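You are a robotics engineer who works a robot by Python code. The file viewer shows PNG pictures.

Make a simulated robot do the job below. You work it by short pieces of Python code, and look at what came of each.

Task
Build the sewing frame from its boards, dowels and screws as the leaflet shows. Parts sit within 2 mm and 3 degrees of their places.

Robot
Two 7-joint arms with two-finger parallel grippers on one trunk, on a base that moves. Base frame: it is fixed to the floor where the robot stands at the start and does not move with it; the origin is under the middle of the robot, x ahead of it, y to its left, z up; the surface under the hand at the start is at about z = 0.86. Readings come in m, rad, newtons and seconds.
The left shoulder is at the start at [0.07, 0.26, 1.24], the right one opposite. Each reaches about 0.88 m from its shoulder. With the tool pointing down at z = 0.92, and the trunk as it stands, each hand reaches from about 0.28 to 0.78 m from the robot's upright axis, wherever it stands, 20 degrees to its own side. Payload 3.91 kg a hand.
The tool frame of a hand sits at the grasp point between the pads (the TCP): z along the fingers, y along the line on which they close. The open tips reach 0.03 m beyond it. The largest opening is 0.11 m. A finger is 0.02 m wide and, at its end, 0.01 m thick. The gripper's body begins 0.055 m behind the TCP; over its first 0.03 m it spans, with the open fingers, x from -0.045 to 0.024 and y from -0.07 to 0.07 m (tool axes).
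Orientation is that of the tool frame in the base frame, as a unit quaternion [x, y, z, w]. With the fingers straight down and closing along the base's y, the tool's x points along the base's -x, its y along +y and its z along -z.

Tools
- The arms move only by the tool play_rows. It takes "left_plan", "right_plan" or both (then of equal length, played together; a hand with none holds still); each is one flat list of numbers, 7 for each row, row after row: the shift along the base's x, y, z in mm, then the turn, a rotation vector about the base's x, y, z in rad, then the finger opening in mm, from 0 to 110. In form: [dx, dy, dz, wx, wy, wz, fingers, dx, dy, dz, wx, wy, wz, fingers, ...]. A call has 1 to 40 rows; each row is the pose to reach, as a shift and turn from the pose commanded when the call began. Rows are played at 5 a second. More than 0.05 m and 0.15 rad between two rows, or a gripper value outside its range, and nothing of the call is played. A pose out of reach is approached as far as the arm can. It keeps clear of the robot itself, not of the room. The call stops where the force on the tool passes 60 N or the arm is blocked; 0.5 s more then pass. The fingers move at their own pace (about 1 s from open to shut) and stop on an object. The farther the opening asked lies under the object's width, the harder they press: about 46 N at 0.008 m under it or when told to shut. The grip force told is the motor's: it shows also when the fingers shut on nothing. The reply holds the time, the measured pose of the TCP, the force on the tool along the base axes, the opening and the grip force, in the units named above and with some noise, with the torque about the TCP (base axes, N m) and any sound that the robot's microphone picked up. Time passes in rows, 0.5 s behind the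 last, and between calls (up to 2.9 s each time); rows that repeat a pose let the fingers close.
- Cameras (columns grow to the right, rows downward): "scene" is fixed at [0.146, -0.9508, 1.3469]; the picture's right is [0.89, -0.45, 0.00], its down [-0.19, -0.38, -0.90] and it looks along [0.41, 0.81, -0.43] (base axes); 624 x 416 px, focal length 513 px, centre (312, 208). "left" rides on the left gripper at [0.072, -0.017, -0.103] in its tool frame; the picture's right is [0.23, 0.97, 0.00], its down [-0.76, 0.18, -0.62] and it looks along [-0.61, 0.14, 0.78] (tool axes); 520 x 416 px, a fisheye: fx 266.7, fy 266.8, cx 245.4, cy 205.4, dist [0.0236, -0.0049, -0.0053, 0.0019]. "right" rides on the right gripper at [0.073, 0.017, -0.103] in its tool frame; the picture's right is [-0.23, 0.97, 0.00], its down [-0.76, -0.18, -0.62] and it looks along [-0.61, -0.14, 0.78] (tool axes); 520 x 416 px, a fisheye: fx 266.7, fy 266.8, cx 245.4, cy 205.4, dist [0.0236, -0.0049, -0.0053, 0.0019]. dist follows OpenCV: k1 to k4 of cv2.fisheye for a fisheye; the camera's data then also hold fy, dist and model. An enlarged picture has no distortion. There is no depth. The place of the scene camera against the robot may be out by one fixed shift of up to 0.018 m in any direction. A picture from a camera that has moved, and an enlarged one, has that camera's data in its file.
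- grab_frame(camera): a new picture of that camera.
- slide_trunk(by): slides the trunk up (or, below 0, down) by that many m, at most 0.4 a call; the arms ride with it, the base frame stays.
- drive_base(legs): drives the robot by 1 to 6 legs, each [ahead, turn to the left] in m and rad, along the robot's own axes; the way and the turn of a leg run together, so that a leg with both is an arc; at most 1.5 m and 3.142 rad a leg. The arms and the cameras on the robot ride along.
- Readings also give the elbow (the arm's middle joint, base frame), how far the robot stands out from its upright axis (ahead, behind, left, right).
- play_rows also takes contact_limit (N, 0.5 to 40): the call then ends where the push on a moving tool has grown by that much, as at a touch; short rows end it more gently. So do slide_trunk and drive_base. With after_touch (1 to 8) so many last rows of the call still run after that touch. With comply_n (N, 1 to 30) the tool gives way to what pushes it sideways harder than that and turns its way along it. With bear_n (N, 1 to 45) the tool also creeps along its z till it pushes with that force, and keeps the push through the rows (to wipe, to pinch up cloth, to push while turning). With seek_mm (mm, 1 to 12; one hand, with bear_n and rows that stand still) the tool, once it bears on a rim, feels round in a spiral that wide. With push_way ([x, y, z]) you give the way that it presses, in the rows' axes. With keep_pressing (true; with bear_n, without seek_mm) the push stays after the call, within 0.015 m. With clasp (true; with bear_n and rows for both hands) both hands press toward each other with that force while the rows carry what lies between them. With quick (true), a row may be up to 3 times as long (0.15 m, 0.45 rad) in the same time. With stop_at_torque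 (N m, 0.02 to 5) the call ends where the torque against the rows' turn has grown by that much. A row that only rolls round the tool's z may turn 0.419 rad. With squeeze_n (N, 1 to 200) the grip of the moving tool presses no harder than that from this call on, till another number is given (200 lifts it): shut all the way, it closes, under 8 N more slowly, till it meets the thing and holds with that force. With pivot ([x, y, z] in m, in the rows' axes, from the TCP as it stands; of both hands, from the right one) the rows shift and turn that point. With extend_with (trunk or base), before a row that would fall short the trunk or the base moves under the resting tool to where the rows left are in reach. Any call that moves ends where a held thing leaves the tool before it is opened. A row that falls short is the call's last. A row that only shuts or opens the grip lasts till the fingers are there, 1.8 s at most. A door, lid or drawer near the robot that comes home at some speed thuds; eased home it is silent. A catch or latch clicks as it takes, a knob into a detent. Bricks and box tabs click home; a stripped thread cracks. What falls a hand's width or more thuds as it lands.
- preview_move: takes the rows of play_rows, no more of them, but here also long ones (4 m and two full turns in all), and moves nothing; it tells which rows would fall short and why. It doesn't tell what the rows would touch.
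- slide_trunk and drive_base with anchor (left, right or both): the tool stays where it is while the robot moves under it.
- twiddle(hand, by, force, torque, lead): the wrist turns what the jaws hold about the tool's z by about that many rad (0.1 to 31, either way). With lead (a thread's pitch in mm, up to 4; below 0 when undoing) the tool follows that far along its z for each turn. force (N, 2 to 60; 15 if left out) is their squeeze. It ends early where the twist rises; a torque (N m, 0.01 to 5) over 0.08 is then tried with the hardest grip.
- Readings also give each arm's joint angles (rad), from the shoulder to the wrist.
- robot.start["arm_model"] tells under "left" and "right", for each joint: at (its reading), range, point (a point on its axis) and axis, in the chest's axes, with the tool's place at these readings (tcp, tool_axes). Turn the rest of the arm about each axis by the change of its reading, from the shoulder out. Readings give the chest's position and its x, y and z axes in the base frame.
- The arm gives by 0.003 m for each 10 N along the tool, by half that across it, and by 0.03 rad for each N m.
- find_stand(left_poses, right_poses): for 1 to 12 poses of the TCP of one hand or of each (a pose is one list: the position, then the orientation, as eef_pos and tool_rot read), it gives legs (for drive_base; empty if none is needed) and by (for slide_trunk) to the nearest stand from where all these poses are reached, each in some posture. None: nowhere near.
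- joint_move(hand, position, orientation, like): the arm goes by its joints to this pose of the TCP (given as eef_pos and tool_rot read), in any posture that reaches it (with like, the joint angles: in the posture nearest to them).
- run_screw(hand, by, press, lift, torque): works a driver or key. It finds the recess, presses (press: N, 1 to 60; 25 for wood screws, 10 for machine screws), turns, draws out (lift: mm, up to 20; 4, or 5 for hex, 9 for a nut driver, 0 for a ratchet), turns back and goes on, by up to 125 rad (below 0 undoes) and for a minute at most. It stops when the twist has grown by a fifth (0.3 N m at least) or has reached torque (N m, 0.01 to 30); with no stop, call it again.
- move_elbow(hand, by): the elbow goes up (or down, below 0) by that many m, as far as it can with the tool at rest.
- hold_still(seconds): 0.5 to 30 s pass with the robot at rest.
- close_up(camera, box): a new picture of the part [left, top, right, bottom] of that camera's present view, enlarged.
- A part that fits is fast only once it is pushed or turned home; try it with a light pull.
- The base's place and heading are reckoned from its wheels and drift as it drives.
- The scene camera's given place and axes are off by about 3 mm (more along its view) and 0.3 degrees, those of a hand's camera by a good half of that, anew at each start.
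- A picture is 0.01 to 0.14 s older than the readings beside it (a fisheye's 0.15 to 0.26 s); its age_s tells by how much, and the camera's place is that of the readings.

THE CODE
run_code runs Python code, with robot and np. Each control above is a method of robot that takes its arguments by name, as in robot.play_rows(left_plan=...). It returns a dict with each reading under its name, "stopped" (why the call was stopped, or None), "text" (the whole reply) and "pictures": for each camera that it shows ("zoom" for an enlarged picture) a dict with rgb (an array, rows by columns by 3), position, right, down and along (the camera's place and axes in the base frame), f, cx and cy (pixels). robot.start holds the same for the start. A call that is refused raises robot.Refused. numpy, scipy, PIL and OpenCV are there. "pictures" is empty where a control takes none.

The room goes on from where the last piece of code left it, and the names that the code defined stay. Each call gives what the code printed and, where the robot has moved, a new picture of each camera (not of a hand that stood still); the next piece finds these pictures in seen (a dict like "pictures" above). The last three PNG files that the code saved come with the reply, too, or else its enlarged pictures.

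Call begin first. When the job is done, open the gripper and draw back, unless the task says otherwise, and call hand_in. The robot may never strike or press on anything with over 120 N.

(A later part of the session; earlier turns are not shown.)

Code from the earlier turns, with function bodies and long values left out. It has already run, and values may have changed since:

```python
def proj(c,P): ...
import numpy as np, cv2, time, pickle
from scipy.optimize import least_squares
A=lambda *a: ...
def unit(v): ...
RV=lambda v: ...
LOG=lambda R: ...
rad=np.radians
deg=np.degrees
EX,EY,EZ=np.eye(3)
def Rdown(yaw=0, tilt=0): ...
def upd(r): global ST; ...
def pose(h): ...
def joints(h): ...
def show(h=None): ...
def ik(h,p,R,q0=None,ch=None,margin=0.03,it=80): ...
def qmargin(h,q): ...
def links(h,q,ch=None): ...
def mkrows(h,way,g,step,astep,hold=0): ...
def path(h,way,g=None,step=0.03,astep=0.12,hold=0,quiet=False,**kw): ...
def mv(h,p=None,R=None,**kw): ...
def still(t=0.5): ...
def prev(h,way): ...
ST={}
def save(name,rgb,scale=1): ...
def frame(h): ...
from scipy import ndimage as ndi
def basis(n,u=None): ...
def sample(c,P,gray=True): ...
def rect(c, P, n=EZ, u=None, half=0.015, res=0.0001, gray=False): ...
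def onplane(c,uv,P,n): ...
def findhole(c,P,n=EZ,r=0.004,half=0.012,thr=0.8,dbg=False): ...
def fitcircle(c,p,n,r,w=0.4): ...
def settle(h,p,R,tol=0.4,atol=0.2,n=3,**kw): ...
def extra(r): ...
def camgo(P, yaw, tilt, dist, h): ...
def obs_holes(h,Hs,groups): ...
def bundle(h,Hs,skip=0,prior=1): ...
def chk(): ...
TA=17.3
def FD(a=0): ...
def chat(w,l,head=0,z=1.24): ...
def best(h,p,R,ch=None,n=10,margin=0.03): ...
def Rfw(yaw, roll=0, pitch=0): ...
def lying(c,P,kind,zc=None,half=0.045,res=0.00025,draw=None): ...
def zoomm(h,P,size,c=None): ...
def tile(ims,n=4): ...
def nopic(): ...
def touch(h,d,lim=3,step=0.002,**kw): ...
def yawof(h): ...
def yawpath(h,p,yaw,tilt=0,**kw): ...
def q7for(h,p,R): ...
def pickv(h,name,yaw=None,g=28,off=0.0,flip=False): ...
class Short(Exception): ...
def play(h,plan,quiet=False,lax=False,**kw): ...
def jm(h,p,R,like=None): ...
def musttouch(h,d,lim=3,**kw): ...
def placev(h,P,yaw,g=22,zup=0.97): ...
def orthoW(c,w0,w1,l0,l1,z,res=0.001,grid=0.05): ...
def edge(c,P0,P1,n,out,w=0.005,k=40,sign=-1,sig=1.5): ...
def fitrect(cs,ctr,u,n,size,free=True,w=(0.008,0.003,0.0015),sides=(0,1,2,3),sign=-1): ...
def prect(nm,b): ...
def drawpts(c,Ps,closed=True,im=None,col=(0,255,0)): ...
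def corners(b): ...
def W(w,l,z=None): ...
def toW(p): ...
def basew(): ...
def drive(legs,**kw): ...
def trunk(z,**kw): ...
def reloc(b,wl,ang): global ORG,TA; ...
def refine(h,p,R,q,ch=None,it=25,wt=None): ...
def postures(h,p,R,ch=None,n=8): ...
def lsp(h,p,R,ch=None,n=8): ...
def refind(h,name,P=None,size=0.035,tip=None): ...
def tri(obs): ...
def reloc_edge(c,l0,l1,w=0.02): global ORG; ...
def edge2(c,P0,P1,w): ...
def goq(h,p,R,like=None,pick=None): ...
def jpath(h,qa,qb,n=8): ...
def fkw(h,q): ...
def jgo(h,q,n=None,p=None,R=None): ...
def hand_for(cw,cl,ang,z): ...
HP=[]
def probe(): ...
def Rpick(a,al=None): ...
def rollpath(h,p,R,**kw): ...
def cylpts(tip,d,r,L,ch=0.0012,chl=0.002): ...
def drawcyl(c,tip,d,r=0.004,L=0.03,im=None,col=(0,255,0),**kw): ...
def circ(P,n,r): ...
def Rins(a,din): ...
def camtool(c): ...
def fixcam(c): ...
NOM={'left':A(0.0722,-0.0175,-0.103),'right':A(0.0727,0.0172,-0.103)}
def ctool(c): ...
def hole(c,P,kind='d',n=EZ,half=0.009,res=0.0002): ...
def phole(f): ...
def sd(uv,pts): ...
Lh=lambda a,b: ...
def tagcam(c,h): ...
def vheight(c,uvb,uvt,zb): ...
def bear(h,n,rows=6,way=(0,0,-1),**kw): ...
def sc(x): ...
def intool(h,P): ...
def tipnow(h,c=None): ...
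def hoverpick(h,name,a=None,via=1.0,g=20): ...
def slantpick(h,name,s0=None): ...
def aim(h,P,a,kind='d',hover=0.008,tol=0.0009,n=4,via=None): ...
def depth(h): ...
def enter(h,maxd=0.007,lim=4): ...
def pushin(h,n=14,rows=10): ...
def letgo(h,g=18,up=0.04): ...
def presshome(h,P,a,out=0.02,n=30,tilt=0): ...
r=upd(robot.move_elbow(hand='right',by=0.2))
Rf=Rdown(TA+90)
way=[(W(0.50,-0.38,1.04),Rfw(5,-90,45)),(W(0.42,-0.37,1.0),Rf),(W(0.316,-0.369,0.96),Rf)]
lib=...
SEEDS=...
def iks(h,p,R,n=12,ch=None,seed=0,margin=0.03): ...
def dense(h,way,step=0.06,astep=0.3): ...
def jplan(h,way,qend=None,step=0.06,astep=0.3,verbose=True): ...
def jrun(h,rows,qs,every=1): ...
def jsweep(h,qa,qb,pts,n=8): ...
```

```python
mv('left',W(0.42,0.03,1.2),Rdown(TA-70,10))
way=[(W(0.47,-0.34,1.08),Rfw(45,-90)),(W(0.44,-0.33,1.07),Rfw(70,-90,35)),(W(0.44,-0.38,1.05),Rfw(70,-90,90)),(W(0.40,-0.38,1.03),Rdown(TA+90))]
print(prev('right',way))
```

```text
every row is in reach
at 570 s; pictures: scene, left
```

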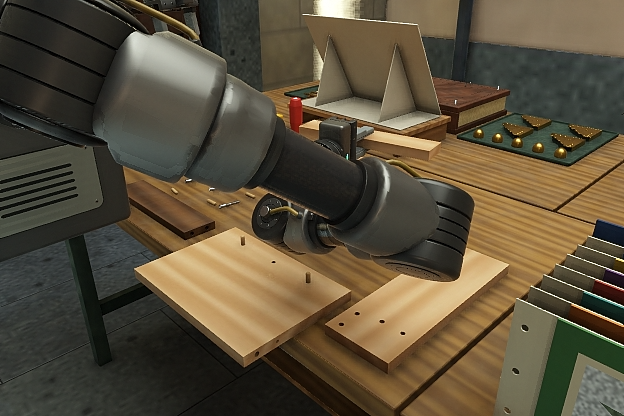

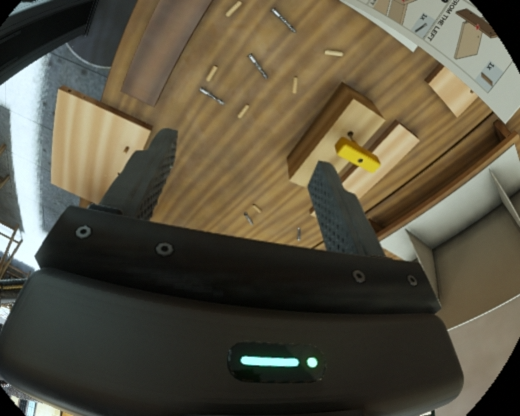

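```python
path('right',way); show('right')
Pm=(HP[0]+HP[2])/2; Pm[2]=0.877
mv('right',Pm+EZ*(0.018+0.012+0.042),Rdown(TA+90.1),step=0.02); still(0.5); show('right'); print(toW(A(ST['right_elbow'])))
def campose(h,C,T,yawup=None,roll=0):
    """tool pose whose camera stands at C and sees T a little above the fingers in its picture"""
    d=unit(A(T)-A(C)); a=deg(np.arctan2(d[1],d[0])); el=deg(np.arccos(-d[2]))
    R=Rdown(a,el-15); return A(C)-R@NOM[h],R
p,R=campose('left',W(0.46,-0.10,0.985),W(0.316,-0.33,0.89)); print(toW(p),R[:,2],prev('left',[(W(0.42,-0.05,1.12),R),(p,R)]))
p2,R2=campose('left',W(0.36,-0.05,0.98),W(0.316,-0.30,0.89)); print(toW(p2),R2[:,2],prev('left',[(W(0.42,-0.05,1.12),R2),(p2,R2)]))
```

```text
right p [ 0.4987 -0.2384  1.0302] z [ 0.005  0.006 -1.   ] x [ 0.304 -0.953 -0.005] F [-0.1, 0.1, -1.5] T [0.03, 0.02, 0.0] gap 0.0174 gf 45.8 q [ 1.96  0.21 -2.08  1.9  -1.05  0.23  1.66]
right p [ 0.4144 -0.2529  0.9482] z [-0.002 -0.006 -1.   ] x [ 0.304 -0.953  0.005] F [-0.3, -0.1, -2.3] T [-0.04, -0.02, -0.01] gap 0.0174 gf 46.5 q [ 1.79  0.13 -2.11  2.11 -1.03 -0.05  1.91]
[ 0.3626 -0.5623  1.3392]
[ 0.4081 -0.2159  0.9866] [-0.207  -0.7998 -0.5634] every row is in reach
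[ 0.3554 -0.1769  0.9811] [ 0.1084 -0.8167 -0.5667] every row is in reach
at 579 s; pictures: scene, right
```

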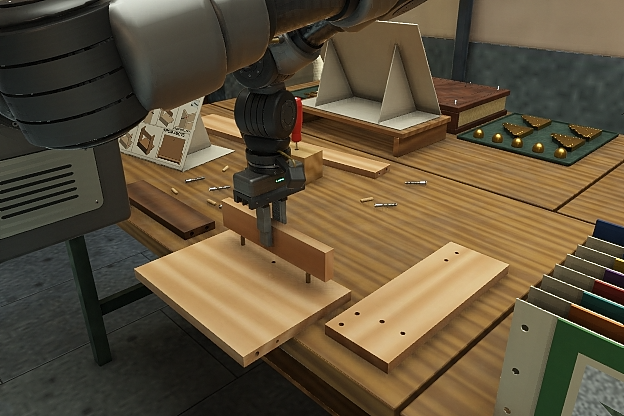

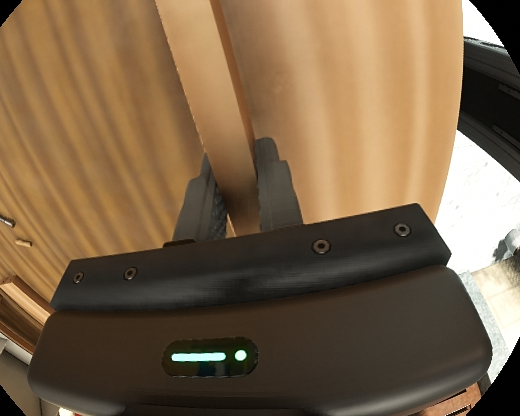

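```python
lib=r'''
def campose(h,C,T,up=15):
    d=unit(A(T)-A(C)); a=deg(np.arctan2(d[1],d[0])); el=deg(np.arccos(-d[2]))
    R=Rdown(a,el-up); return A(C)-R@NOM[h],R
def boxedges(c,p,R,dim,only=None):
    """visible edges of a box: (end, end, key); key = (axis, sign of next axis, sign of third axis)"""
    h=A(dim)/2; cl=R.T@(c['position']-p); out=[]
    for a in range(3):
        b,d=(a+1)%3,(a+2)%3
        for sb in(1,-1):
            for sd in(1,-1):
                if sb*cl[b]>h[b] or sd*cl[d]>h[d]:
                    e=np.zeros(3); e[b]=sb*h[b]; e[d]=sd*h[d]; e0=e.copy(); e1=e.copy(); e0[a]=-h[a]; e1[a]=h[a]
                    if only is None or (a,sb,sd) in only: out.append((e0,e1,(a,sb,sd)))
    return out
def drawbox(c,p,R,dim,im=None,col=(0,255,0)):
    im=np.ascontiguousarray(c['rgb']).copy() if im is None else im
    for e0,e1,k in boxedges(c,p,R,dim):
        a,b=p+R@e0,p+R@e1; Q=np.linspace(a,b,24); Q=Q[(Q-c['position'])@c['along']>0.02]
        if len(Q)>1: cv2.polylines(im,[np.round((proj(c,Q)-0.5)*16).astype(np.int32)],False,col,1,cv2.LINE_AA,4)
    return im
def inbox_ray(C,Q,p,R,dim):
    """is the sight line from C to the points Q cut by the box?"""
    o=R.T@(C-p); D=(Q-C)@R; h=A(dim)/2
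    with np.errstate(divide='ignore',invalid='ignore'):
        t1=(-h-o)/D; t2=(h-o)/D
    lo=np.minimum(t1,t2).max(1); hi=np.maximum(t1,t2).min(1); return (lo<hi)&(lo<0.995)&(hi>0)
def handboxes(h,c=None):
    p,R=ctool(c) if c is not None and c.get('hand')==h else pose(h); g=ST[h+'_finger_gap']/2
    return [(p+R@A(0,s*(g+0.008),-0.0125),R,(0.025,0.020,0.089)) for s in(1,-1)]+[(p+R@A(-0.01,0,-0.09),R,(0.074,0.15,0.074)),(p+R@A(0,0,-0.2),R,(0.1,0.1,0.15))]
def edgeobs(c,p,R,dim,wmm,occ=(),only=None,n=30,thr=0.012):
    im=np.log(c['rgb'].astype(np.float32)+12); H,Wd=im.shape[:2]; L=[];UV=[];N=[];K=[]
    for e0,e1,k in boxedges(c,p,R,dim,only):
        ln=np.linalg.norm(e1-e0); m=int(np.clip(ln/0.003,8,n*3)); mg=min(0.002+wmm*0.0005,ln*0.3)/ln
        s=np.linspace(mg,1-mg,m)[:,None]; l=e0*(1-s)+e1*s; Q=p+l@R.T; ok=(Q-c['position'])@c['along']>0.03
        uv=proj(c,Q); ok&=(uv[:,0]>3)&(uv[:,0]<Wd-3)&(uv[:,1]>3)&(uv[:,1]<H-3)
        for o in occ: ok&=~inbox_ray(c['position'],Q,*o)
        if ok.sum()<3: continue
        l,Q,uv=l[ok],Q[ok],uv[ok]; t=proj(c,Q+R@(e1-e0)/ln*1e-4)-uv; t/=np.linalg.norm(t,axis=1)[:,None]; nr=np.stack([-t[:,1],t[:,0]],1)
        wp=np.maximum(wmm*0.001*c['f']/np.linalg.norm(Q-c['position'],axis=1),2.0); ts=np.linspace(-1,1,int(min(161,max(21,wp.max()*4)))|1)
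        pr=0
        for dt in(-1.5,0,1.5):
            S=uv[:,None,:]+t[:,None,:]*dt+nr[:,None,:]*(wp[:,None]*ts)[...,None]-0.5
            pr=pr+np.stack([ndi.map_coordinates(im[...,q],[S[...,1],S[...,0]],order=1,mode='nearest') for q in range(3)],-1)/3
        dpx=wp*(ts[1]-ts[0]); g=np.linalg.norm(ndi.gaussian_filter1d(pr,1.5,axis=1,order=1,mode='nearest'),axis=-1)/dpx[:,None]
        j=np.clip((np.tanh(g/0.15)*(1-0.35*ts**2)).argmax(1),1,len(ts)-2); r=np.arange(len(j)); den=g[r,j-1]-2*g[r,j]+g[r,j+1]
        fr=np.clip(0.5*(g[r,j-1]-g[r,j+1])/np.where(abs(den)<1e-9,-1e-9,den),-1,1); good=(g[r,j]>thr)&(j>1)&(j<len(ts)-2)
        L.append(l[good]); UV.append((uv+nr*((ts[j]*wp)+fr*dpx)[:,None])[good]); N.append(nr[good]); K+=[k]*int(good.sum())
    if not L: return None
    return np.vstack(L),np.vstack(UV),np.vstack(N),K
def fitbox(cs,p,R,dim,occ=(),only=None,ws=(4,2,1,0.6),sp=(5,5,5),sr=(3,3,3),verbose=True):
    """sp (mm), sr (deg): how far it may be from the guess, along world axes"""
    if isinstance(cs,dict): cs=[cs]
    p0,R0=A(p),R; x=np.zeros(6)
    for w in ws:
        p,R=p0+x[:3],RV(x[3:])@R0; ob=[(c,edgeobs(c,p,R,dim,w,occ,only)) for c in cs]; ob=[(c,o) for c,o in ob if o is not None]
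        def f(x):
            p,R=p0+x[:3],RV(x[3:])@R0; out=[]
            for c,(L,UV,N,K) in ob:
                Q=p+L@R.T; out.append(((proj(c,Q)-UV)*N).sum(1)*np.linalg.norm(Q-c['position'],axis=1)/c['f']*1000)
            return np.concatenate(out)
        sc=max(0.08,w*0.15)
        def fr(x):
            r=f(x); return np.r_[np.sign(r)*sc*np.sqrt(np.log1p((r/sc)**2)),x[:3]*1000/A(sp)*0.3,deg(x[3:])/A(sr)*0.3]
        x=least_squares(lambda x:np.r_[np.sign(f(x))*np.sqrt(np.abs(f(x))+0.1)-np.sign(f(x))*np.sqrt(0.1),x[:3]*1000/A(sp),deg(x[3:])/A(sr)],x,x_scale=0.001,max_nfev=15).x if w==ws[0] else x
        x=least_squares(fr,x,x_scale=0.001,max_nfev=30).x
    r=f(x); K=sum([o[3] for c,o in ob],[]); rep={}
    for k in sorted(set(K)):
        m=np.array([kk==k for kk in K]); rep[k]=(int((abs(r[m])<0.2).sum()),int(m.sum()))
    if verbose: print('  fit shift',A(x[:3]@FD(),x[:3]@FD(90),x[2]*1).round(4)*1000,'turn',deg(A(x[3:]@FD(),x[3:]@FD(90),x[5])).round(2),' '.join('%d%+d%+d:%d/%d'%(*k,*v) for k,v in rep.items()))
    return p0+x[:3],RV(x[3:])@R0
DIM={'P':(0.300,0.210,0.018),'F':(0.2593,0.018,0.052),'L':(0.018,0.113,0.330)}
def Raxes(X,Y): X=unit(X); Y=unit(A(Y)-X*(X@A(Y))); return np.stack([X,Y,np.cross(X,Y)],1)
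'''
open('lib22.py','w').write(lib); exec(lib)
p,R=campose('left',W(0.46,-0.06,0.985),W(0.316,-0.31,0.89)); path('left',[(W(0.42,-0.05,1.12),R),(p,R)],g=110); still(0.6)
c=frame('left'); z=zoomm('left',W(0.316,-0.31,0.9),0.11,c)
pr_,Rr_=ctool(frame('right')); RP=Raxes(FD(90.1),FD(0.1)); pP=Pm-FD(0.1)*0.074-EZ*0.009
pF=pr_+Rr_@A(0,0,0.016); RF=Raxes(-Rr_[:,0],-Rr_[:,1]); print(RP[:,2],RF[:,2])
occ=handboxes('left',c)+handboxes('right')
pF,RF=fitbox(z,pF,RF,DIM['F'],occ); pP,RP=fitbox(z,pP,RP,DIM['P'],occ+[(pF,RF,DIM['F'])],sr=(0.3,0.3,2),sp=(5,5,1.5))
print(RP.T@(pF-pP)*1000,deg(LOG(RP.T@RF)))
save('z0.png',drawbox(z,pP,RP,DIM['P'],drawbox(z,pF,RF,DIM['F'])),1.7)
```

```text
[ 0.  0. -1.] [-0.0006 -0.0028 -1.    ]
  fit shift [ 7.4 11.7  1. ] turn [-0.14  1.93 -1.27] 0-1-1:11/55 0+1-1:19/68 0+1+1:21/83 1-1-1:7/8 1-1+1:2/8 1+1+1:8/8 2-1+1:11/17 2+1-1:9/16 2+1+1:3/14
  fit shift [ 0.6  0.4 -0.6] turn [0.01 0.24 0.11] 0-1-1:34/46 0+1-1:89/90 0+1+1:67/90 1-1-1:18/23 1-1+1:36/40 1+1+1:34/42 2-1+1:6/8 2+1+1:8/8
[ 11.2394  81.4129 -67.446 ] [ 1.7744 -0.279   1.1311]
at 583 s; pictures: scene, left, z0.png
```

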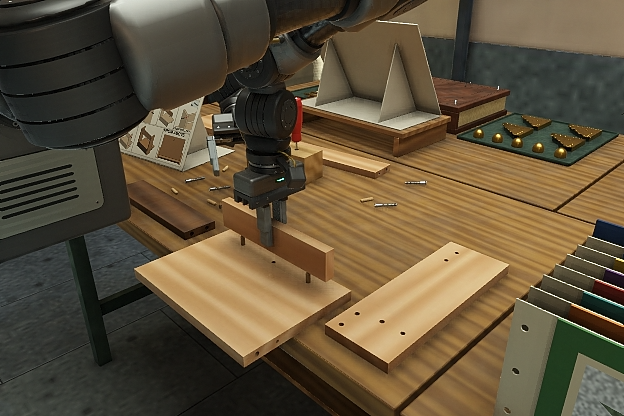

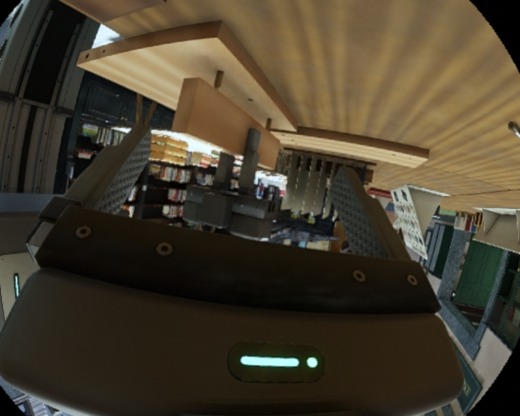

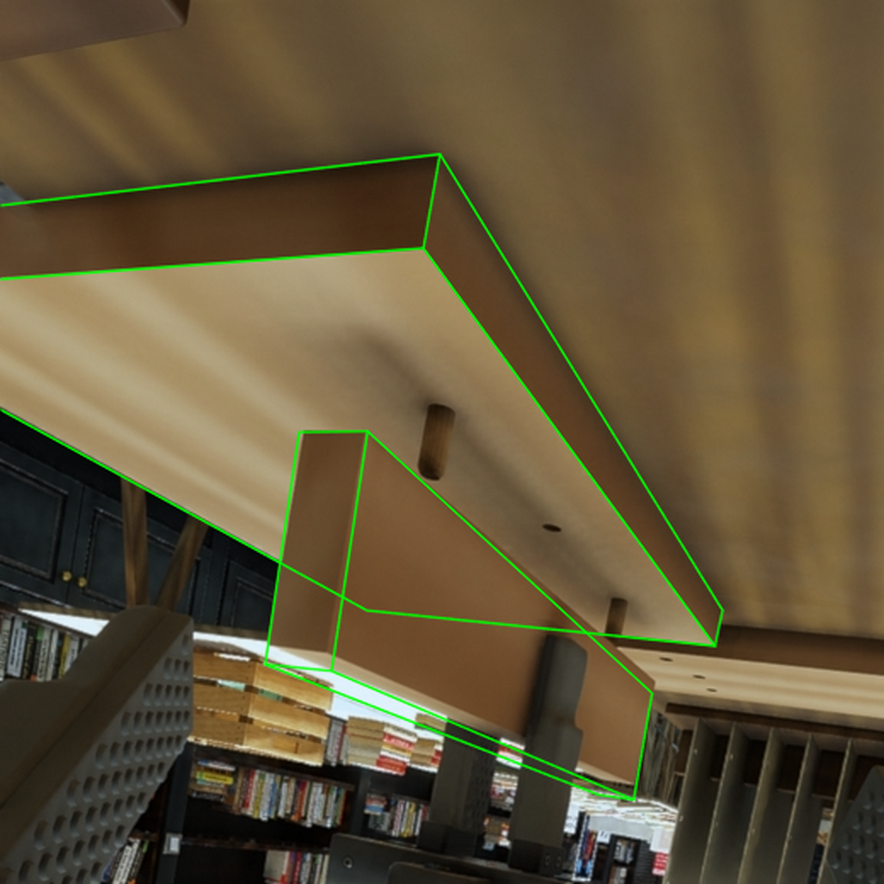

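```python
pF0=pr_+Rr_@A(0,0,0.016); RF0=Raxes(-Rr_[:,0],-Rr_[:,1])
pF,RF=fitbox(z,pF0,RF0,DIM['F'],occ,sp=(2,2,2),sr=(0.4,0.4,0.4),ws=(3,2,1,0.6))
print(RP.T@(pF-pP)*1000,deg(LOG(RP.T@RF)))
sl=(slice(230,490),slice(130,410))
save('z0.png',tile([z['rgb'][sl],drawbox(z,pF0,RF0,DIM['F'])[sl],drawbox(z,pF,RF,DIM['F'])[sl]]),1.8)
```

```text
fit shift [ 2.   2.3 -0.2] turn [-0.13  0.17 -0.12] 0-1-1:15/55 0+1-1:23/64 0+1+1:28/86 1-1-1:0/8 1-1+1:2/7 1+1+1:4/5 2-1+1:10/17 2+1-1:15/17 2+1+1:0/17
[  1.8237  76.0522 -66.222 ] [ 0.0104 -0.2827 -0.0134]
at 583 s; pictures: z0.png
```

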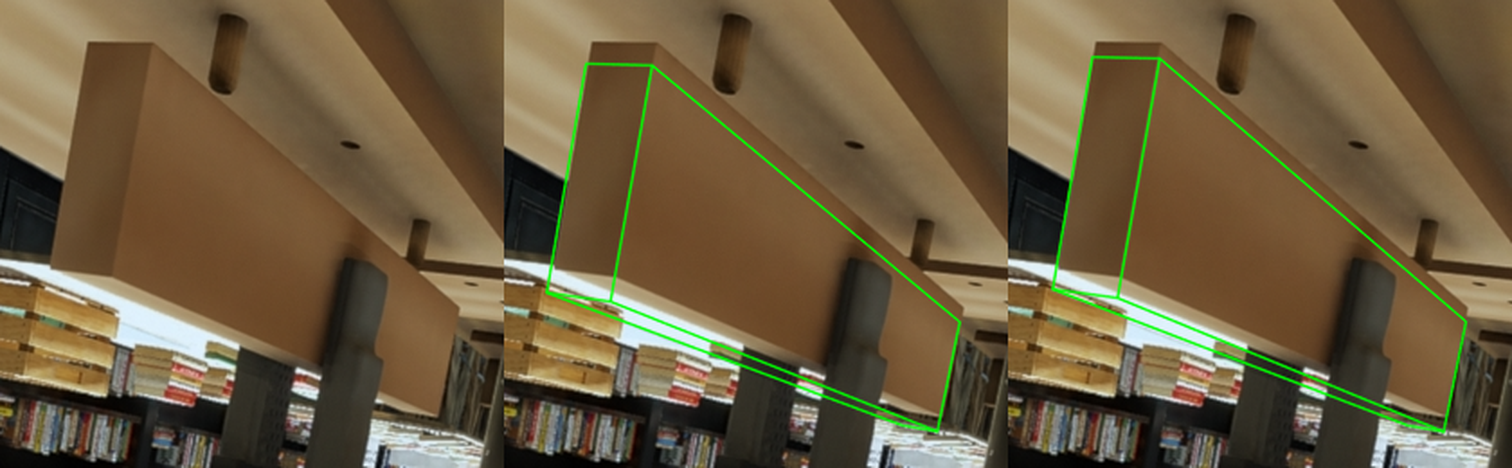

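```python
lib=r'''
def coarse(cs,p,R,dim,occ=(),rng=(6,6,6),step=1.0,only=None):
    if isinstance(cs,dict): cs=[cs]
    ax=[np.arange(-r,r+1e-6,step)*0.001 for r in rng]; D=np.stack(np.meshgrid(*ax,indexing='ij'),-1).reshape(-1,3)@np.array([FD(),FD(90),EZ]); S=np.zeros(len(D))
    for c in cs:
        im=np.log(c['rgb'].astype(np.float32)+12); H,Wd=im.shape[:2]; sg=max(1.0,0.4*step*0.001*c['f']/np.linalg.norm(p-c['position']))
        gx=ndi.gaussian_filter(im,(sg,sg,0),order=(0,1,0)); gy=ndi.gaussian_filter(im,(sg,sg,0),order=(1,0,0))
        for e0,e1,k in boxedges(c,p,R,dim,only):
            Q=p+np.linspace(e0,e1,22)[1:-1]@R.T; uv=proj(c,Q); ok=((Q-c['position'])@c['along']>0.03)&(uv[:,0]>15)&(uv[:,0]<Wd-15)&(uv[:,1]>15)&(uv[:,1]<H-15)
            for o in occ: ok&=~inbox_ray(c['position'],Q,*o)
            if ok.sum()<3: continue
            Q=Q[ok]; t=proj(c,Q+R@unit(e1-e0)*1e-4)-uv[ok]; t/=np.linalg.norm(t,axis=1)[:,None]
            U=proj(c,Q[None]+D[:,None]); ix=np.clip(U[...,0].astype(int),0,Wd-1); iy=np.clip(U[...,1].astype(int),0,H-1)
            g=np.linalg.norm(-t[None,:,1,None]*gx[iy,ix]+t[None,:,0,None]*gy[iy,ix],axis=-1)*sg
            S+=np.tanh(g/0.06).sum(1)/20
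    S-=0.01*np.linalg.norm(D,axis=1)*1000
    d=D[S.argmax()]; print('  coarse',A(d@FD(),d@FD(90),d[2]).round(4)*1000,round(S.max(),2)); return p+d
'''
open('lib23.py','w').write(lib); exec(lib)
pF=coarse(z,pF0,RF0,DIM['F'],occ,(7,7,7))
pF,RF=fitbox(z,pF,RF0,DIM['F'],occ,sp=(3,3,3),sr=(1,1,1),ws=(2,1,0.6))
print(RP.T@(pF-pP)*1000,deg(LOG(RP.T@RF)))
im=drawbox(z,pF,RF,DIM['F'])
for s in(-1,1): im=drawcyl(z,pP+RP@A(s*0.085,0.074,0.003),RP[:,2],im=im,col=(255,0,0))
save('z0.png',im[200:490,130:410],2.5)
```

```text
coarse [-1. -2. -6.] 7.63
  fit shift [-0.3 -1.  -0.9] turn [ 0.26 -0.35  0.32] 0-1-1:36/47 0+1-1:58/62 0+1+1:81/86 1-1-1:0/8 1-1+1:8/8 1+1+1:8/8 2-1+1:13/17 2+1-1:16/17 2+1+1:16/17
[ -3.4203  72.753  -59.4937] [-0.5113  0.1083 -0.4579]
at 583 s; pictures: z0.png
```

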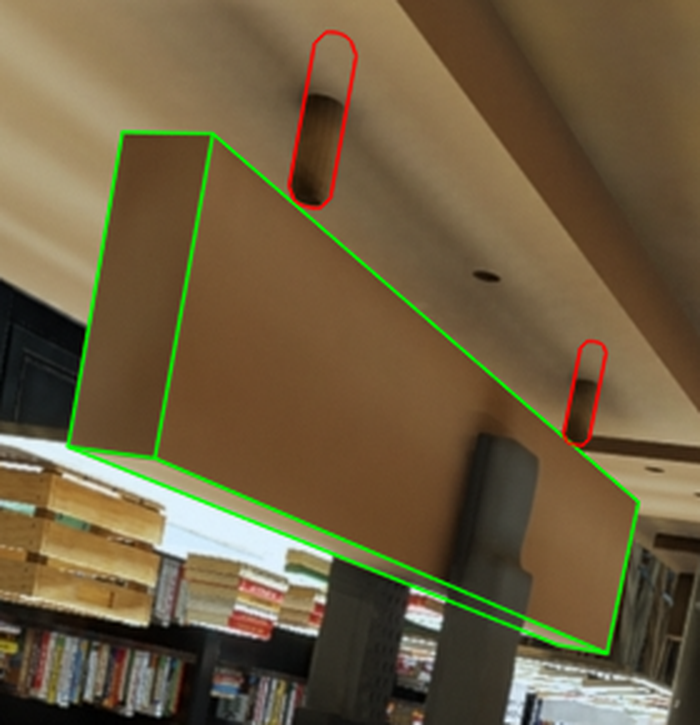

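```python
lib=r'''
def moveobj(h,p_obj,R_obj,p_goal,R_goal,gain=1.0,**kw):
    """moves the hand so that the held thing goes from its seen pose to the goal"""
    p,R=pose(h); w=LOG(R_goal@R_obj.T)*gain; dR=RV(w)
    return mv(h,p_obj+(p_goal-p_obj)*gain+dR@(p-p_obj),dR@R,**kw)
'''
open('lib24.py','w').write(lib); exec(lib)
def seeF(cam='left',guess=None):
    global pP,RP
    c=frame(cam); z=zoomm(cam,W(0.316,-0.31,0.9) if cam=='left' else W(0.30,-0.37,0.9),0.11 if cam=='left' else 0.125,c); occ=handboxes('left',c)+handboxes('right')
    pr_,Rr_=ctool(frame('right')); p,R=pr_+Rr_@FIN[0],Rr_@FIN[1]
    p=coarse(z,p,R,DIM['F'],occ,(4,4,3)); p,R=fitbox(z,p,R,DIM['F'],occ,sp=(3,3,3),sr=(0.6,0.6,0.6),ws=(2,1,0.6),verbose=False)
    q=coarse(z,pP,RP,DIM['P'],occ+[(p,R,DIM['F'])],(4,4,1)); q,Q=fitbox(z,q,RP,DIM['P'],occ+[(p,R,DIM['F'])],sr=(0.2,0.2,1),sp=(3,3,1.5),ws=(2,1,0.6),verbose=False)
    if cam=='left': pP,RP=q,Q
    print(cam,'F in P',(Q.T@(p-q)*1000).round(1),deg(LOG(Q.T@R)).round(2))
    return p,R,q,Q,drawbox(z,q,Q,DIM['P'],drawbox(z,p,R,DIM['F']))
FIN=(Rr_.T@(pF-pr_),Rr_.T@RF)
moveobj('right',pF,RF,pP+RP@A(0,0.074,-0.056),RP); still(0.7)
a=seeF('left'); b=seeF('scene'); save('z0.png',tile([a[4],b[4]]),1.3)
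```

```text
coarse [-0.  1.  2.] 8.02
  coarse [0. 0. 0.] 5.32
left F in P [  1.9  74.9 -57.1] [1.11 0.07 0.09]
  coarse [ 3.  3. -1.] 6.21
  coarse [-1. -1. -1.] 3.48
scene F in P [  3.7  76.9 -56.4] [ 0.51  0.45 -0.02]
at 585 s; pictures: scene, right, z0.png
```

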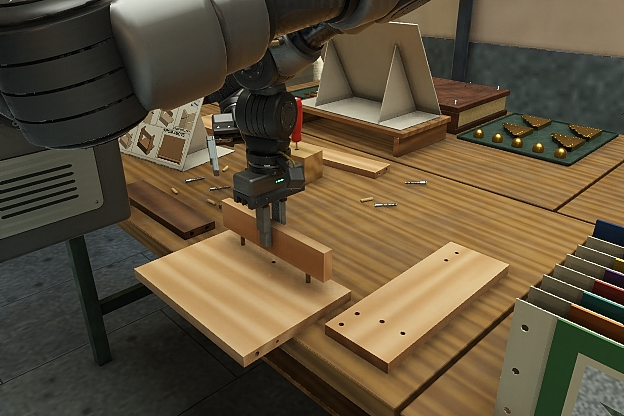

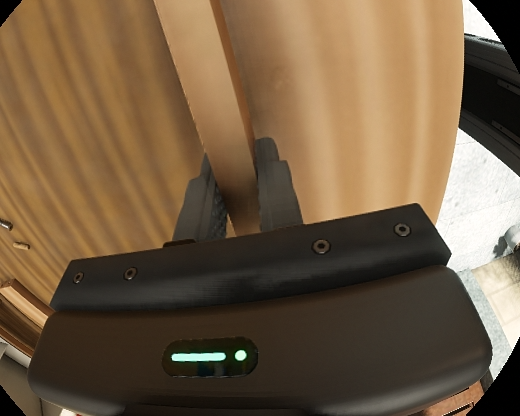

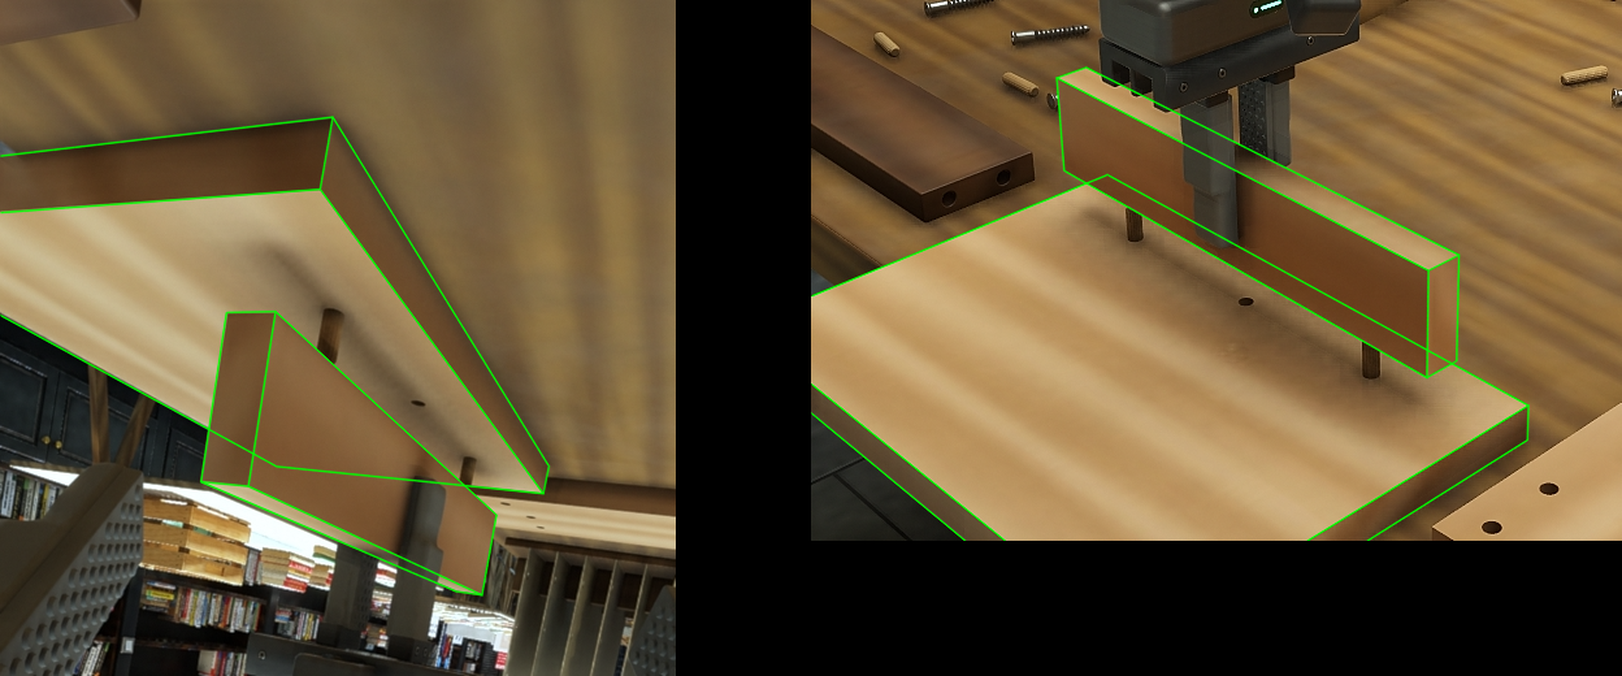

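```python
moveobj('right',a[0],a[1],pP+RP@A(0,0.074,-0.056),RP,gain=0.7); still(0.7)
a=seeF('left'); hp=a[3].T@(a[0]+a[1]@A(0,0,0.026)-a[2])*1000; print(hp)
if np.hypot(hp[0],hp[1]-74)<1.3:
    r=touch('right',(0,0,-0.012),6,step=0.001); print(r['stopped'] is not None); still(0.6); show('right'); a=seeF('left')
save('z0.png',a[4])
```

```text
coarse [1. 1. 1.] 8.04
  coarse [0. 0. 0.] 5.22
left F in P [  1.   74.3 -56.2] [0.42 0.11 0.17]
[  1.0811  74.0772 -30.172 ]
True
right p [ 0.4152 -0.2482  0.9392] z [ 0.002 -0.004 -1.   ] x [ 0.296 -0.955  0.004] F [-0.8, -0.4, -1.6] T [0.03, 0.0, 0.02] gap 0.0174 gf 45.8 q [ 1.77  0.12 -2.11  2.09 -1.03 -0.06  1.9 ]
  coarse [0. 0. 2.] 7.97
  coarse [0. 0. 0.] 5.18
left F in P [  0.7  75.1 -51.9] [0.47 0.18 0.18]
at 588 s; pictures: scene, right, z0.png
```

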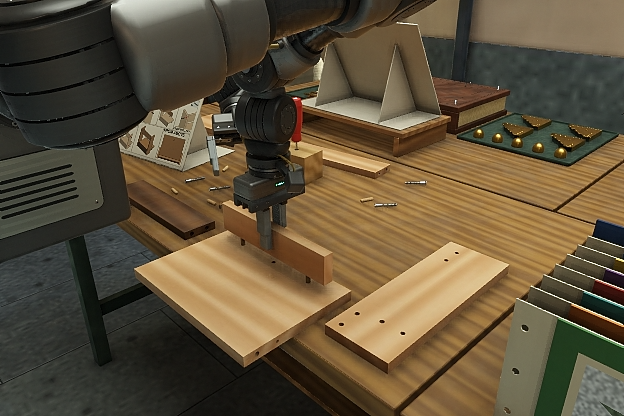

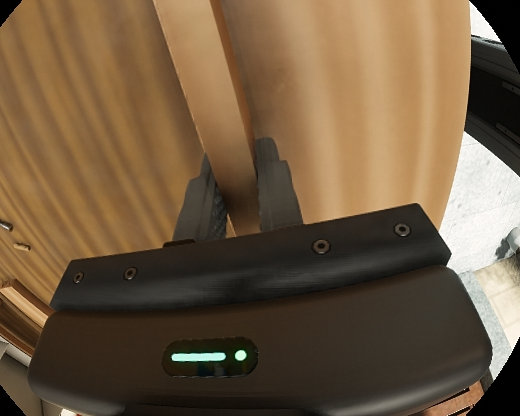

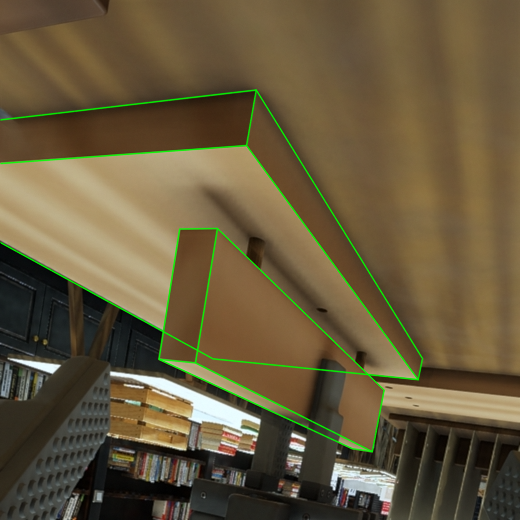

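```python
for n in (8,14):
    z0=pose('right')[0][2]; r=bear('right',n,8); print(n,(z0-pose('right')[0][2])*1000,r.get('right_mean force')); show('right')
a=seeF('left'); save('z0.png',a[4])
```

```text
8 0.500000000000056 [-0.11, -2.17, 5.41]
right p [ 0.4153 -0.2487  0.9387] z [-0.002  0.001 -1.   ] x [ 0.295 -0.956 -0.002] F [0.2, -1.9, 5.3] T [0.12, 0.11, -0.04] gap 0.0174 gf 45.5 q [ 1.77  0.13 -2.11  2.09 -1.03 -0.07  1.9 ]
14 0.29999999999996696 [0.86, -2.77, 11.19]
right p [ 0.4153 -0.249   0.9384] z [-0.002  0.001 -1.   ] x [ 0.295 -0.956 -0.002] F [0.9, -2.6, 11.3] T [0.16, 0.11, 0.06] gap 0.0174 gf 45.7 q [ 1.77  0.13 -2.11  2.09 -1.03 -0.07  1.9 ]
  coarse [ 0. -1.  0.] 8.01
  coarse [-1. -2. -1.] 5.28
left F in P [ -0.1  74.7 -51.6] [-0.52  0.61  0.22]
at 592 s; pictures: scene, z0.png
```

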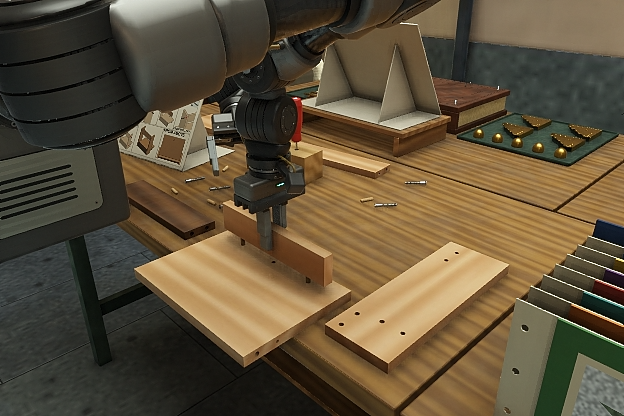

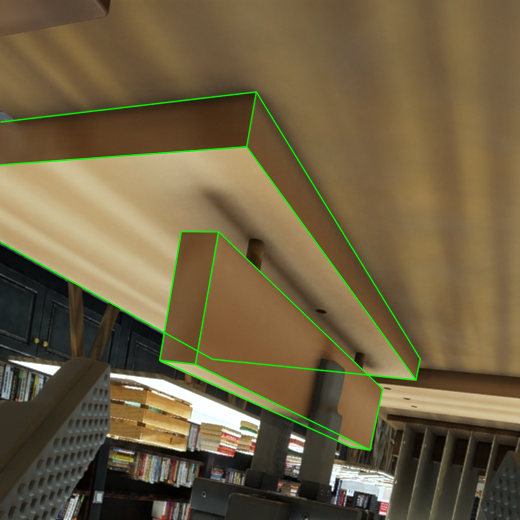

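```python
z0=pose('right')[0][2]; r=bear('right',25,6,seek_mm=2); print((z0-pose('right')[0][2])*1000,r.get('right_mean force')); show('right')
a=seeF('left'); save('z0.png',a[4])
```

```text
[right] the right tool went since the first touch: [0.0, -0.0011, -0.0018]
1.3999999999999568 [0.38, 0.23, 6.32]
right p [ 0.4157 -0.2506  0.937 ] z [ 0.002 -0.004 -1.   ] x [ 0.277 -0.961  0.004] F [3.7, -4.7, 8.3] T [0.2, 0.13, -0.06] gap 0.0177 gf 46.1 q [ 1.74  0.14 -2.08  2.09 -1.06 -0.08  1.92]
  coarse [-1. -3.  0.] 5.4
  coarse [-2. -0.  1.] 4.93
left F in P [ -0.   77.5 -47.9] [-0.27  0.25  2.01]
at 609 s; pictures: scene, z0.png
```

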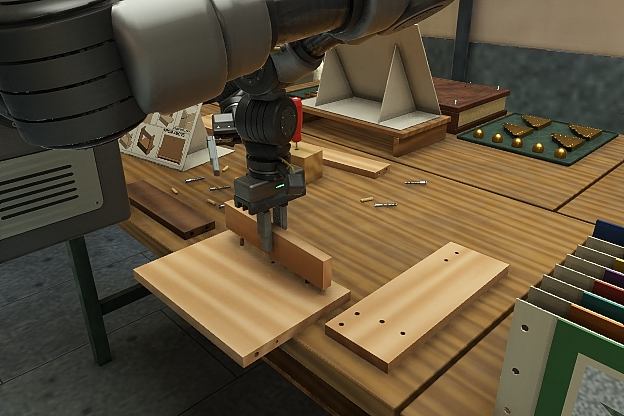

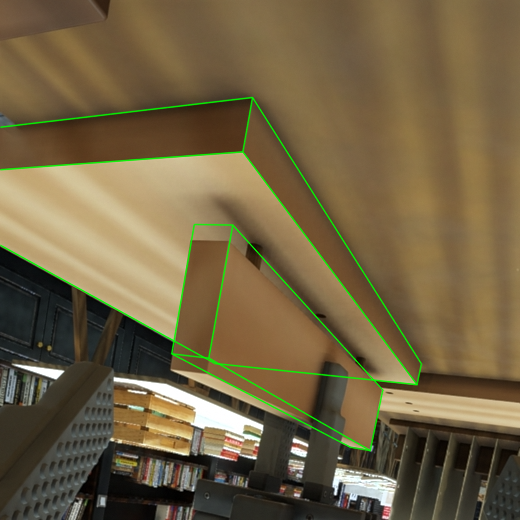

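```python
zs=zoomm('scene',W(0.315,-0.37,0.905),0.09); z=zoomm('left',W(0.316,-0.29,0.9),0.065)
pr_,Rr_=ctool(frame('right')); occ=handboxes('left')+handboxes('right')
best_=None
for ang in (2,4):
    R=RV(FD()*rad(ang))@Rr_@FIN[1]; p=coarse(zs,pr_+Rr_@FIN[0],R,DIM['F'],occ,(4,4,4)); p,R=fitbox(zs,p,R,DIM['F'],occ,ws=(2,1,0.6),sp=(3,3,3),sr=(2,2,2))
    print((RP.T@(p-pP)*1000).round(1),deg(LOG(RP.T@R)).round(2))
save('z0.png',zs['rgb'],1.8); save('z1.png',z['rgb'],1.5)
```

```text
coarse [-3. -1.  4.] 5.38
  fit shift [ 2.7  1.9 -1. ] turn [ 0.44 -0.36 -0.27] 0-1-1:43/44 0-1+1:74/76 0+1-1:39/46 1-1-1:8/8 1+1-1:7/8 2-1-1:17/17 2-1+1:14/17 2+1-1:5/8
[  0.7  76.7 -50.4] [-0.85  2.73  1.7 ]
  coarse [-0.  2.  4.] 3.91
  fit shift [ 0.3 -0.4 -1.5] turn [-1.52 -0.28 -0.25] 0-1-1:43/44 0-1+1:75/76 0+1-1:40/46 1-1-1:8/8 1+1-1:7/8 2-1-1:17/17 2-1+1:13/17 2+1-1:2/8
[  1.4  77.3 -49.8] [-0.76  2.77  1.67]
at 609 s; pictures: z0.png, z1.png
```

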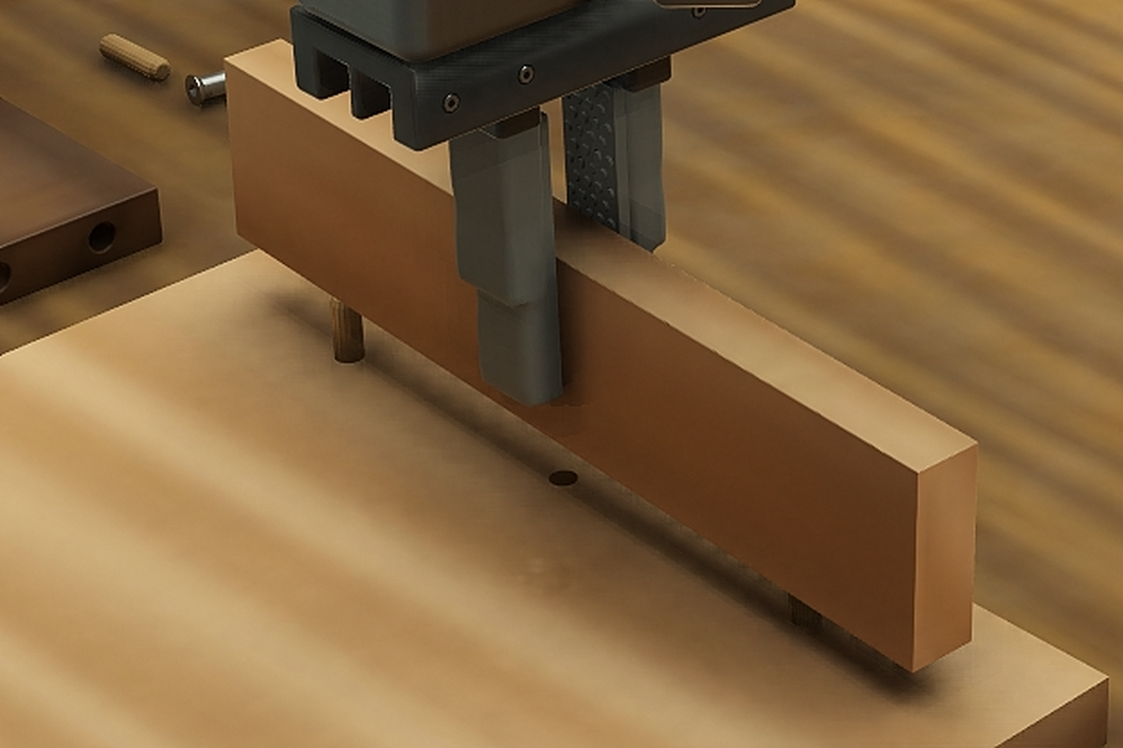

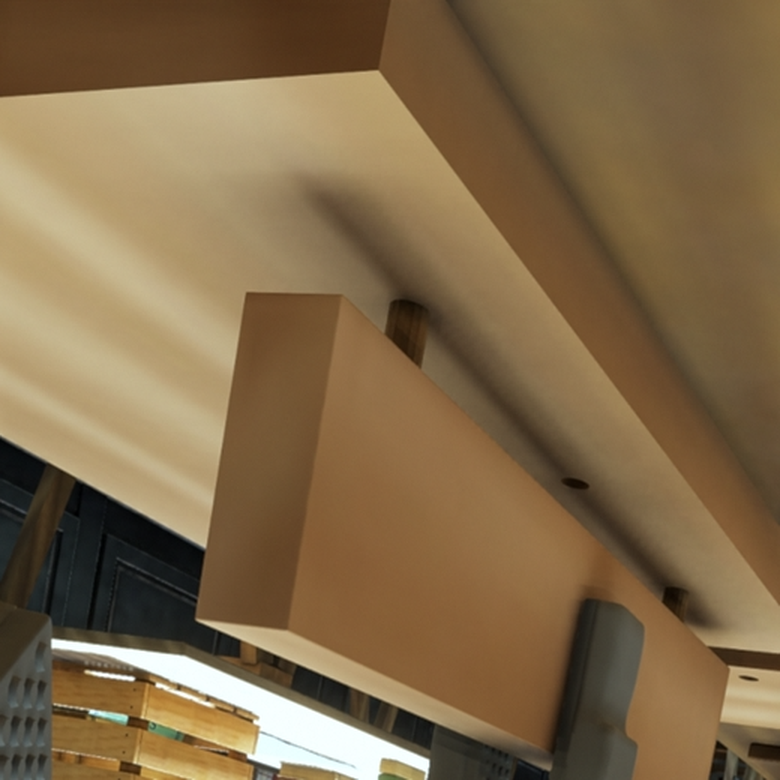

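```python
FIN=(Rr_.T@(p-pr_),Rr_.T@R)
def holesF(a):
    p,R,q,Q=a[:4]
    for s in(1,-1): print('   hole',s,((Q.T@(p+R@A(s*0.085,0,0.026)-q)-A(s*0.085,0.074,-0.027))*1000).round(1))
def seeF(cam='left'):
    global pP,RP,FIN
    c=frame(cam); z=zoomm(cam,W(0.316,-0.31,0.9) if cam=='left' else W(0.30,-0.37,0.9),0.11 if cam=='left' else 0.125,c); occ=handboxes('left',c)+handboxes('right')
    pr_,Rr_=ctool(frame('right')); p,R=pr_+Rr_@FIN[0],Rr_@FIN[1]
    p=coarse(z,p,R,DIM['F'],occ,(4,4,3)); p,R=fitbox(z,p,R,DIM['F'],occ,sp=(3,3,3),sr=(2,1,1),ws=(3,2,1,0.6))
    q=coarse(z,pP,RP,DIM['P'],occ+[(p,R,DIM['F'])],(4,4,1)); q,Q=fitbox(z,q,RP,DIM['P'],occ+[(p,R,DIM['F'])],sr=(0.2,0.2,1),sp=(3,3,1.5),ws=(2,1,0.6),verbose=False)
    if cam=='left': pP,RP=q,Q; FIN=(Rr_.T@(p-pr_),Rr_.T@R)
    print(cam,'F in P',(Q.T@(p-q)*1000).round(1),deg(LOG(Q.T@R)).round(2)); holesF((p,R,q,Q))
    return p,R,q,Q,drawbox(z,q,Q,DIM['P'],drawbox(z,p,R,DIM['F']))
a=seeF(); save('z0.png',a[4])
```

```text
coarse [ 0. -2. -1.] 7.12
  fit shift [-0.8 -0.9  1.5] turn [-1.04  0.77 -0.17] 0-1-1:41/44 0+1-1:51/60 0+1+1:49/82 1-1-1:6/8 1-1+1:8/8 1+1+1:8/8 2-1+1:8/17 2+1-1:16/17 2+1+1:17/17
  coarse [0. 0. 0.] 5.22
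left F in P [ -1.6  76.4 -50.2] [0.06 1.78 1.93]
   hole 1 [-0.9  5.2  0.1]
   hole -1 [-0.7 -0.5  5.4]
at 609 s; pictures: z0.png
```

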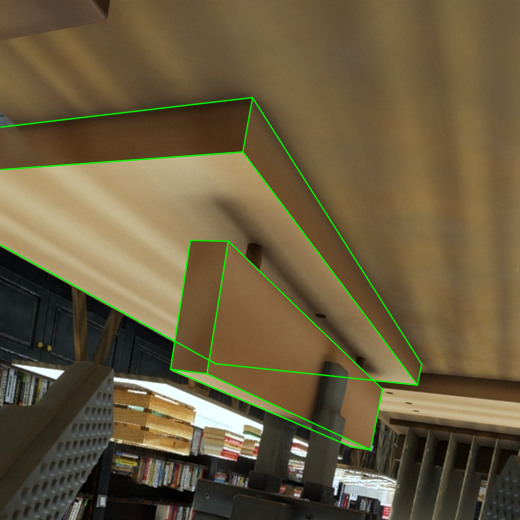

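```python
bear('right',4,5)
for it in range(3):
    p,R,q,Q=a[:4]; e=Q.T@(p+R@A(0.085,0,0.026)-q)-A(0.085,0.074,-0.027)
    if abs(e[1])<0.0005 or e[2]>0.0018: break
    ang=e[1]/0.17*0.8; piv=q+Q@A(-0.085,0.074,-0.027); pt,Rt=pose('right'); dR=RV(EZ*ang)
    mv('right',piv+dR@(pt-piv),dR@Rt,astep=0.006); still(0.6); show('right'); a=seeF()
save('z0.png',a[4])
```

```text
right p [ 0.4135 -0.2501  0.9371] z [ 0.006 -0.005 -1.   ] x [ 0.277 -0.961  0.006] F [4.6, -1.5, 3.7] T [0.02, -0.01, -0.19] gap 0.0175 gf 45.7 q [ 1.74  0.13 -2.08  2.1  -1.07 -0.09  1.93]
  coarse [-0.  2.  0.] 7.69
  fit shift [1.6 0.9 0.3] turn [0.2  1.07 0.3 ] 0-1-1:46/46 0+1-1:50/62 0+1+1:73/86 1-1-1:8/8 1-1+1:5/8 1+1+1:8/8 2-1+1:14/17 2+1-1:15/17 2+1+1:5/17
  coarse [-0.  3.  0.] 5.48
left F in P [  0.7  77.  -50.9] [0.82 1.83 1.76]
   hole 1 [ 1.4  5.2 -0.6]
   hole -1 [ 1.6 -0.   4.7]
right p [ 0.41   -0.2492  0.9369] z [ 0.01 -0.02 -1.  ] x [ 0.313 -0.95   0.022] F [1.6, -3.6, -1.0] T [-0.55, -0.19, 0.09] gap 0.0174 gf 46.0 q [ 1.74  0.11 -2.08  2.1  -1.08 -0.08  1.91]
  coarse [ 0. -3.  2.] 7.16
  fit shift [ 0.9  2.4 -0.7] turn [ 0.84  0.17 -0.52] 0-1-1:56/58 0+1-1:54/64 0+1+1:55/86 1-1-1:5/8 1-1+1:2/8 1+1+1:8/8 2-1+1:7/17 2+1-1:12/17 2+1+1:6/17
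  coarse [-1.  2.  1.] 4.95
left F in P [ -0.5  75.  -50.4] [1.1  1.61 0.34]
   hole 1 [0.2 1.1 0.2]
   hole -1 [0.3 0.  5. ]
right p [ 0.41   -0.2492  0.9369] z [ 0.01 -0.02 -1.  ] x [ 0.313 -0.95   0.022] F [1.2, 0.5, -1.0] T [-0.56, -0.18, 0.09] gap 0.0174 gf 45.9 q [ 1.74  0.11 -2.08  2.1  -1.08 -0.08  1.91]
  coarse [-1.  1. -2.] 7.2
  fit shift [-0.2 -1.   0.8] turn [-0.71 -0.11  0.31] 0-1-1:49/49 0+1-1:56/63 0+1+1:68/86 1-1-1:7/8 1-1+1:5/8 1+1+1:8/8 2-1+1:14/17 2+1-1:10/17 2+1+1:6/17
  coarse [-1. -2. -1.] 5.25
left F in P [  0.6  74.4 -49.5] [1.08 0.91 0.07]
   hole 1 [1.  0.  2.1]
   hole -1 [ 1.  -0.2  4.8]
at 615 s; pictures: scene, right, z0.png
```

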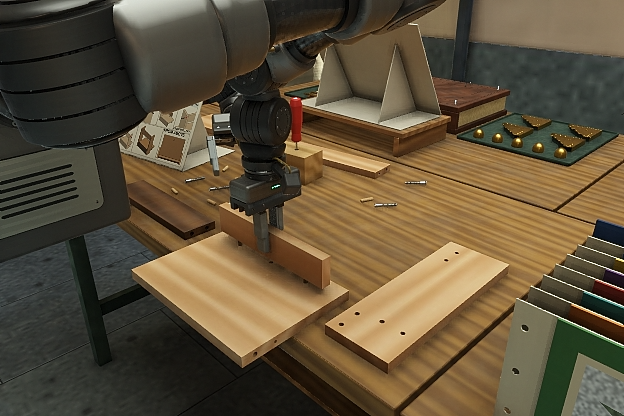

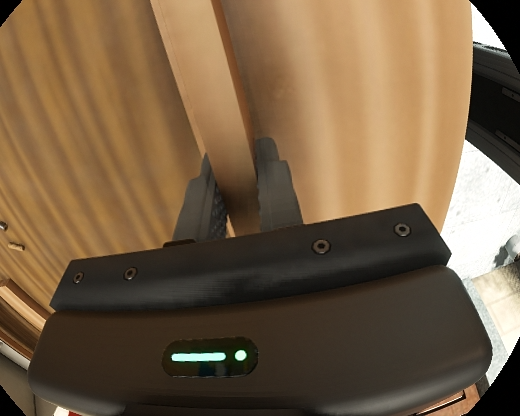

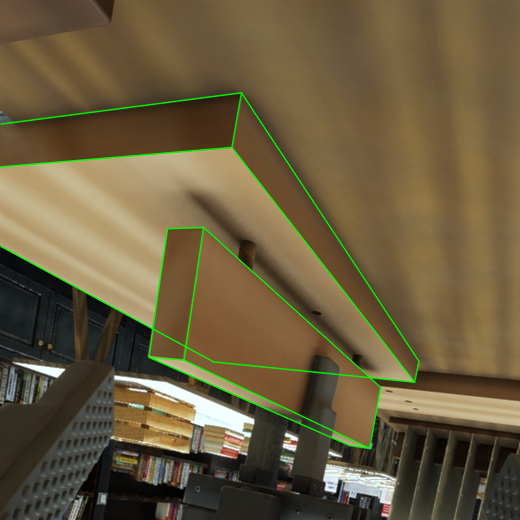

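```python
print(toW(pP))
for n in (12,20,30):
    z0=pose('right')[0][2]; r=bear('right',n,8); print(n,round((z0-pose('right')[0][2])*1000,1),r.get('right_mean force'),ST['right_wrist_torque'])
a=seeF(); save('z0.png',a[4]); print(toW(pP))
```

```text
[ 0.2379 -0.3691  0.8674]
12 2.0 [2.75, 0.59, 8.5] [-0.63, -0.21, 0.05]
20 1.0 [3.47, 0.21, 16.06] [-0.64, -0.11, 0.01]
30 2.3 [3.54, -0.95, 25.4] [-0.51, 0.01, 0.06]
  coarse [-1. -2. -2.] 7.33
  fit shift [1.  0.9 1.5] turn [-0.82  0.03  0.  ] 0-1-1:49/49 0+1-1:61/64 0+1+1:83/86 1-1-1:4/8 1-1+1:5/8 1+1+1:5/8 2-1+1:14/17 2+1-1:12/17 2+1+1:6/17
  coarse [-1. -2. -1.] 5.18
left F in P [  2.2  75.3 -45.9] [0.95 0.2  0.11]
   hole 1 [2.3 1.  6.8]
   hole -1 [2.3 0.7 7.4]
[ 0.237  -0.3702  0.8669]
at 620 s; pictures: scene, right, z0.png
```

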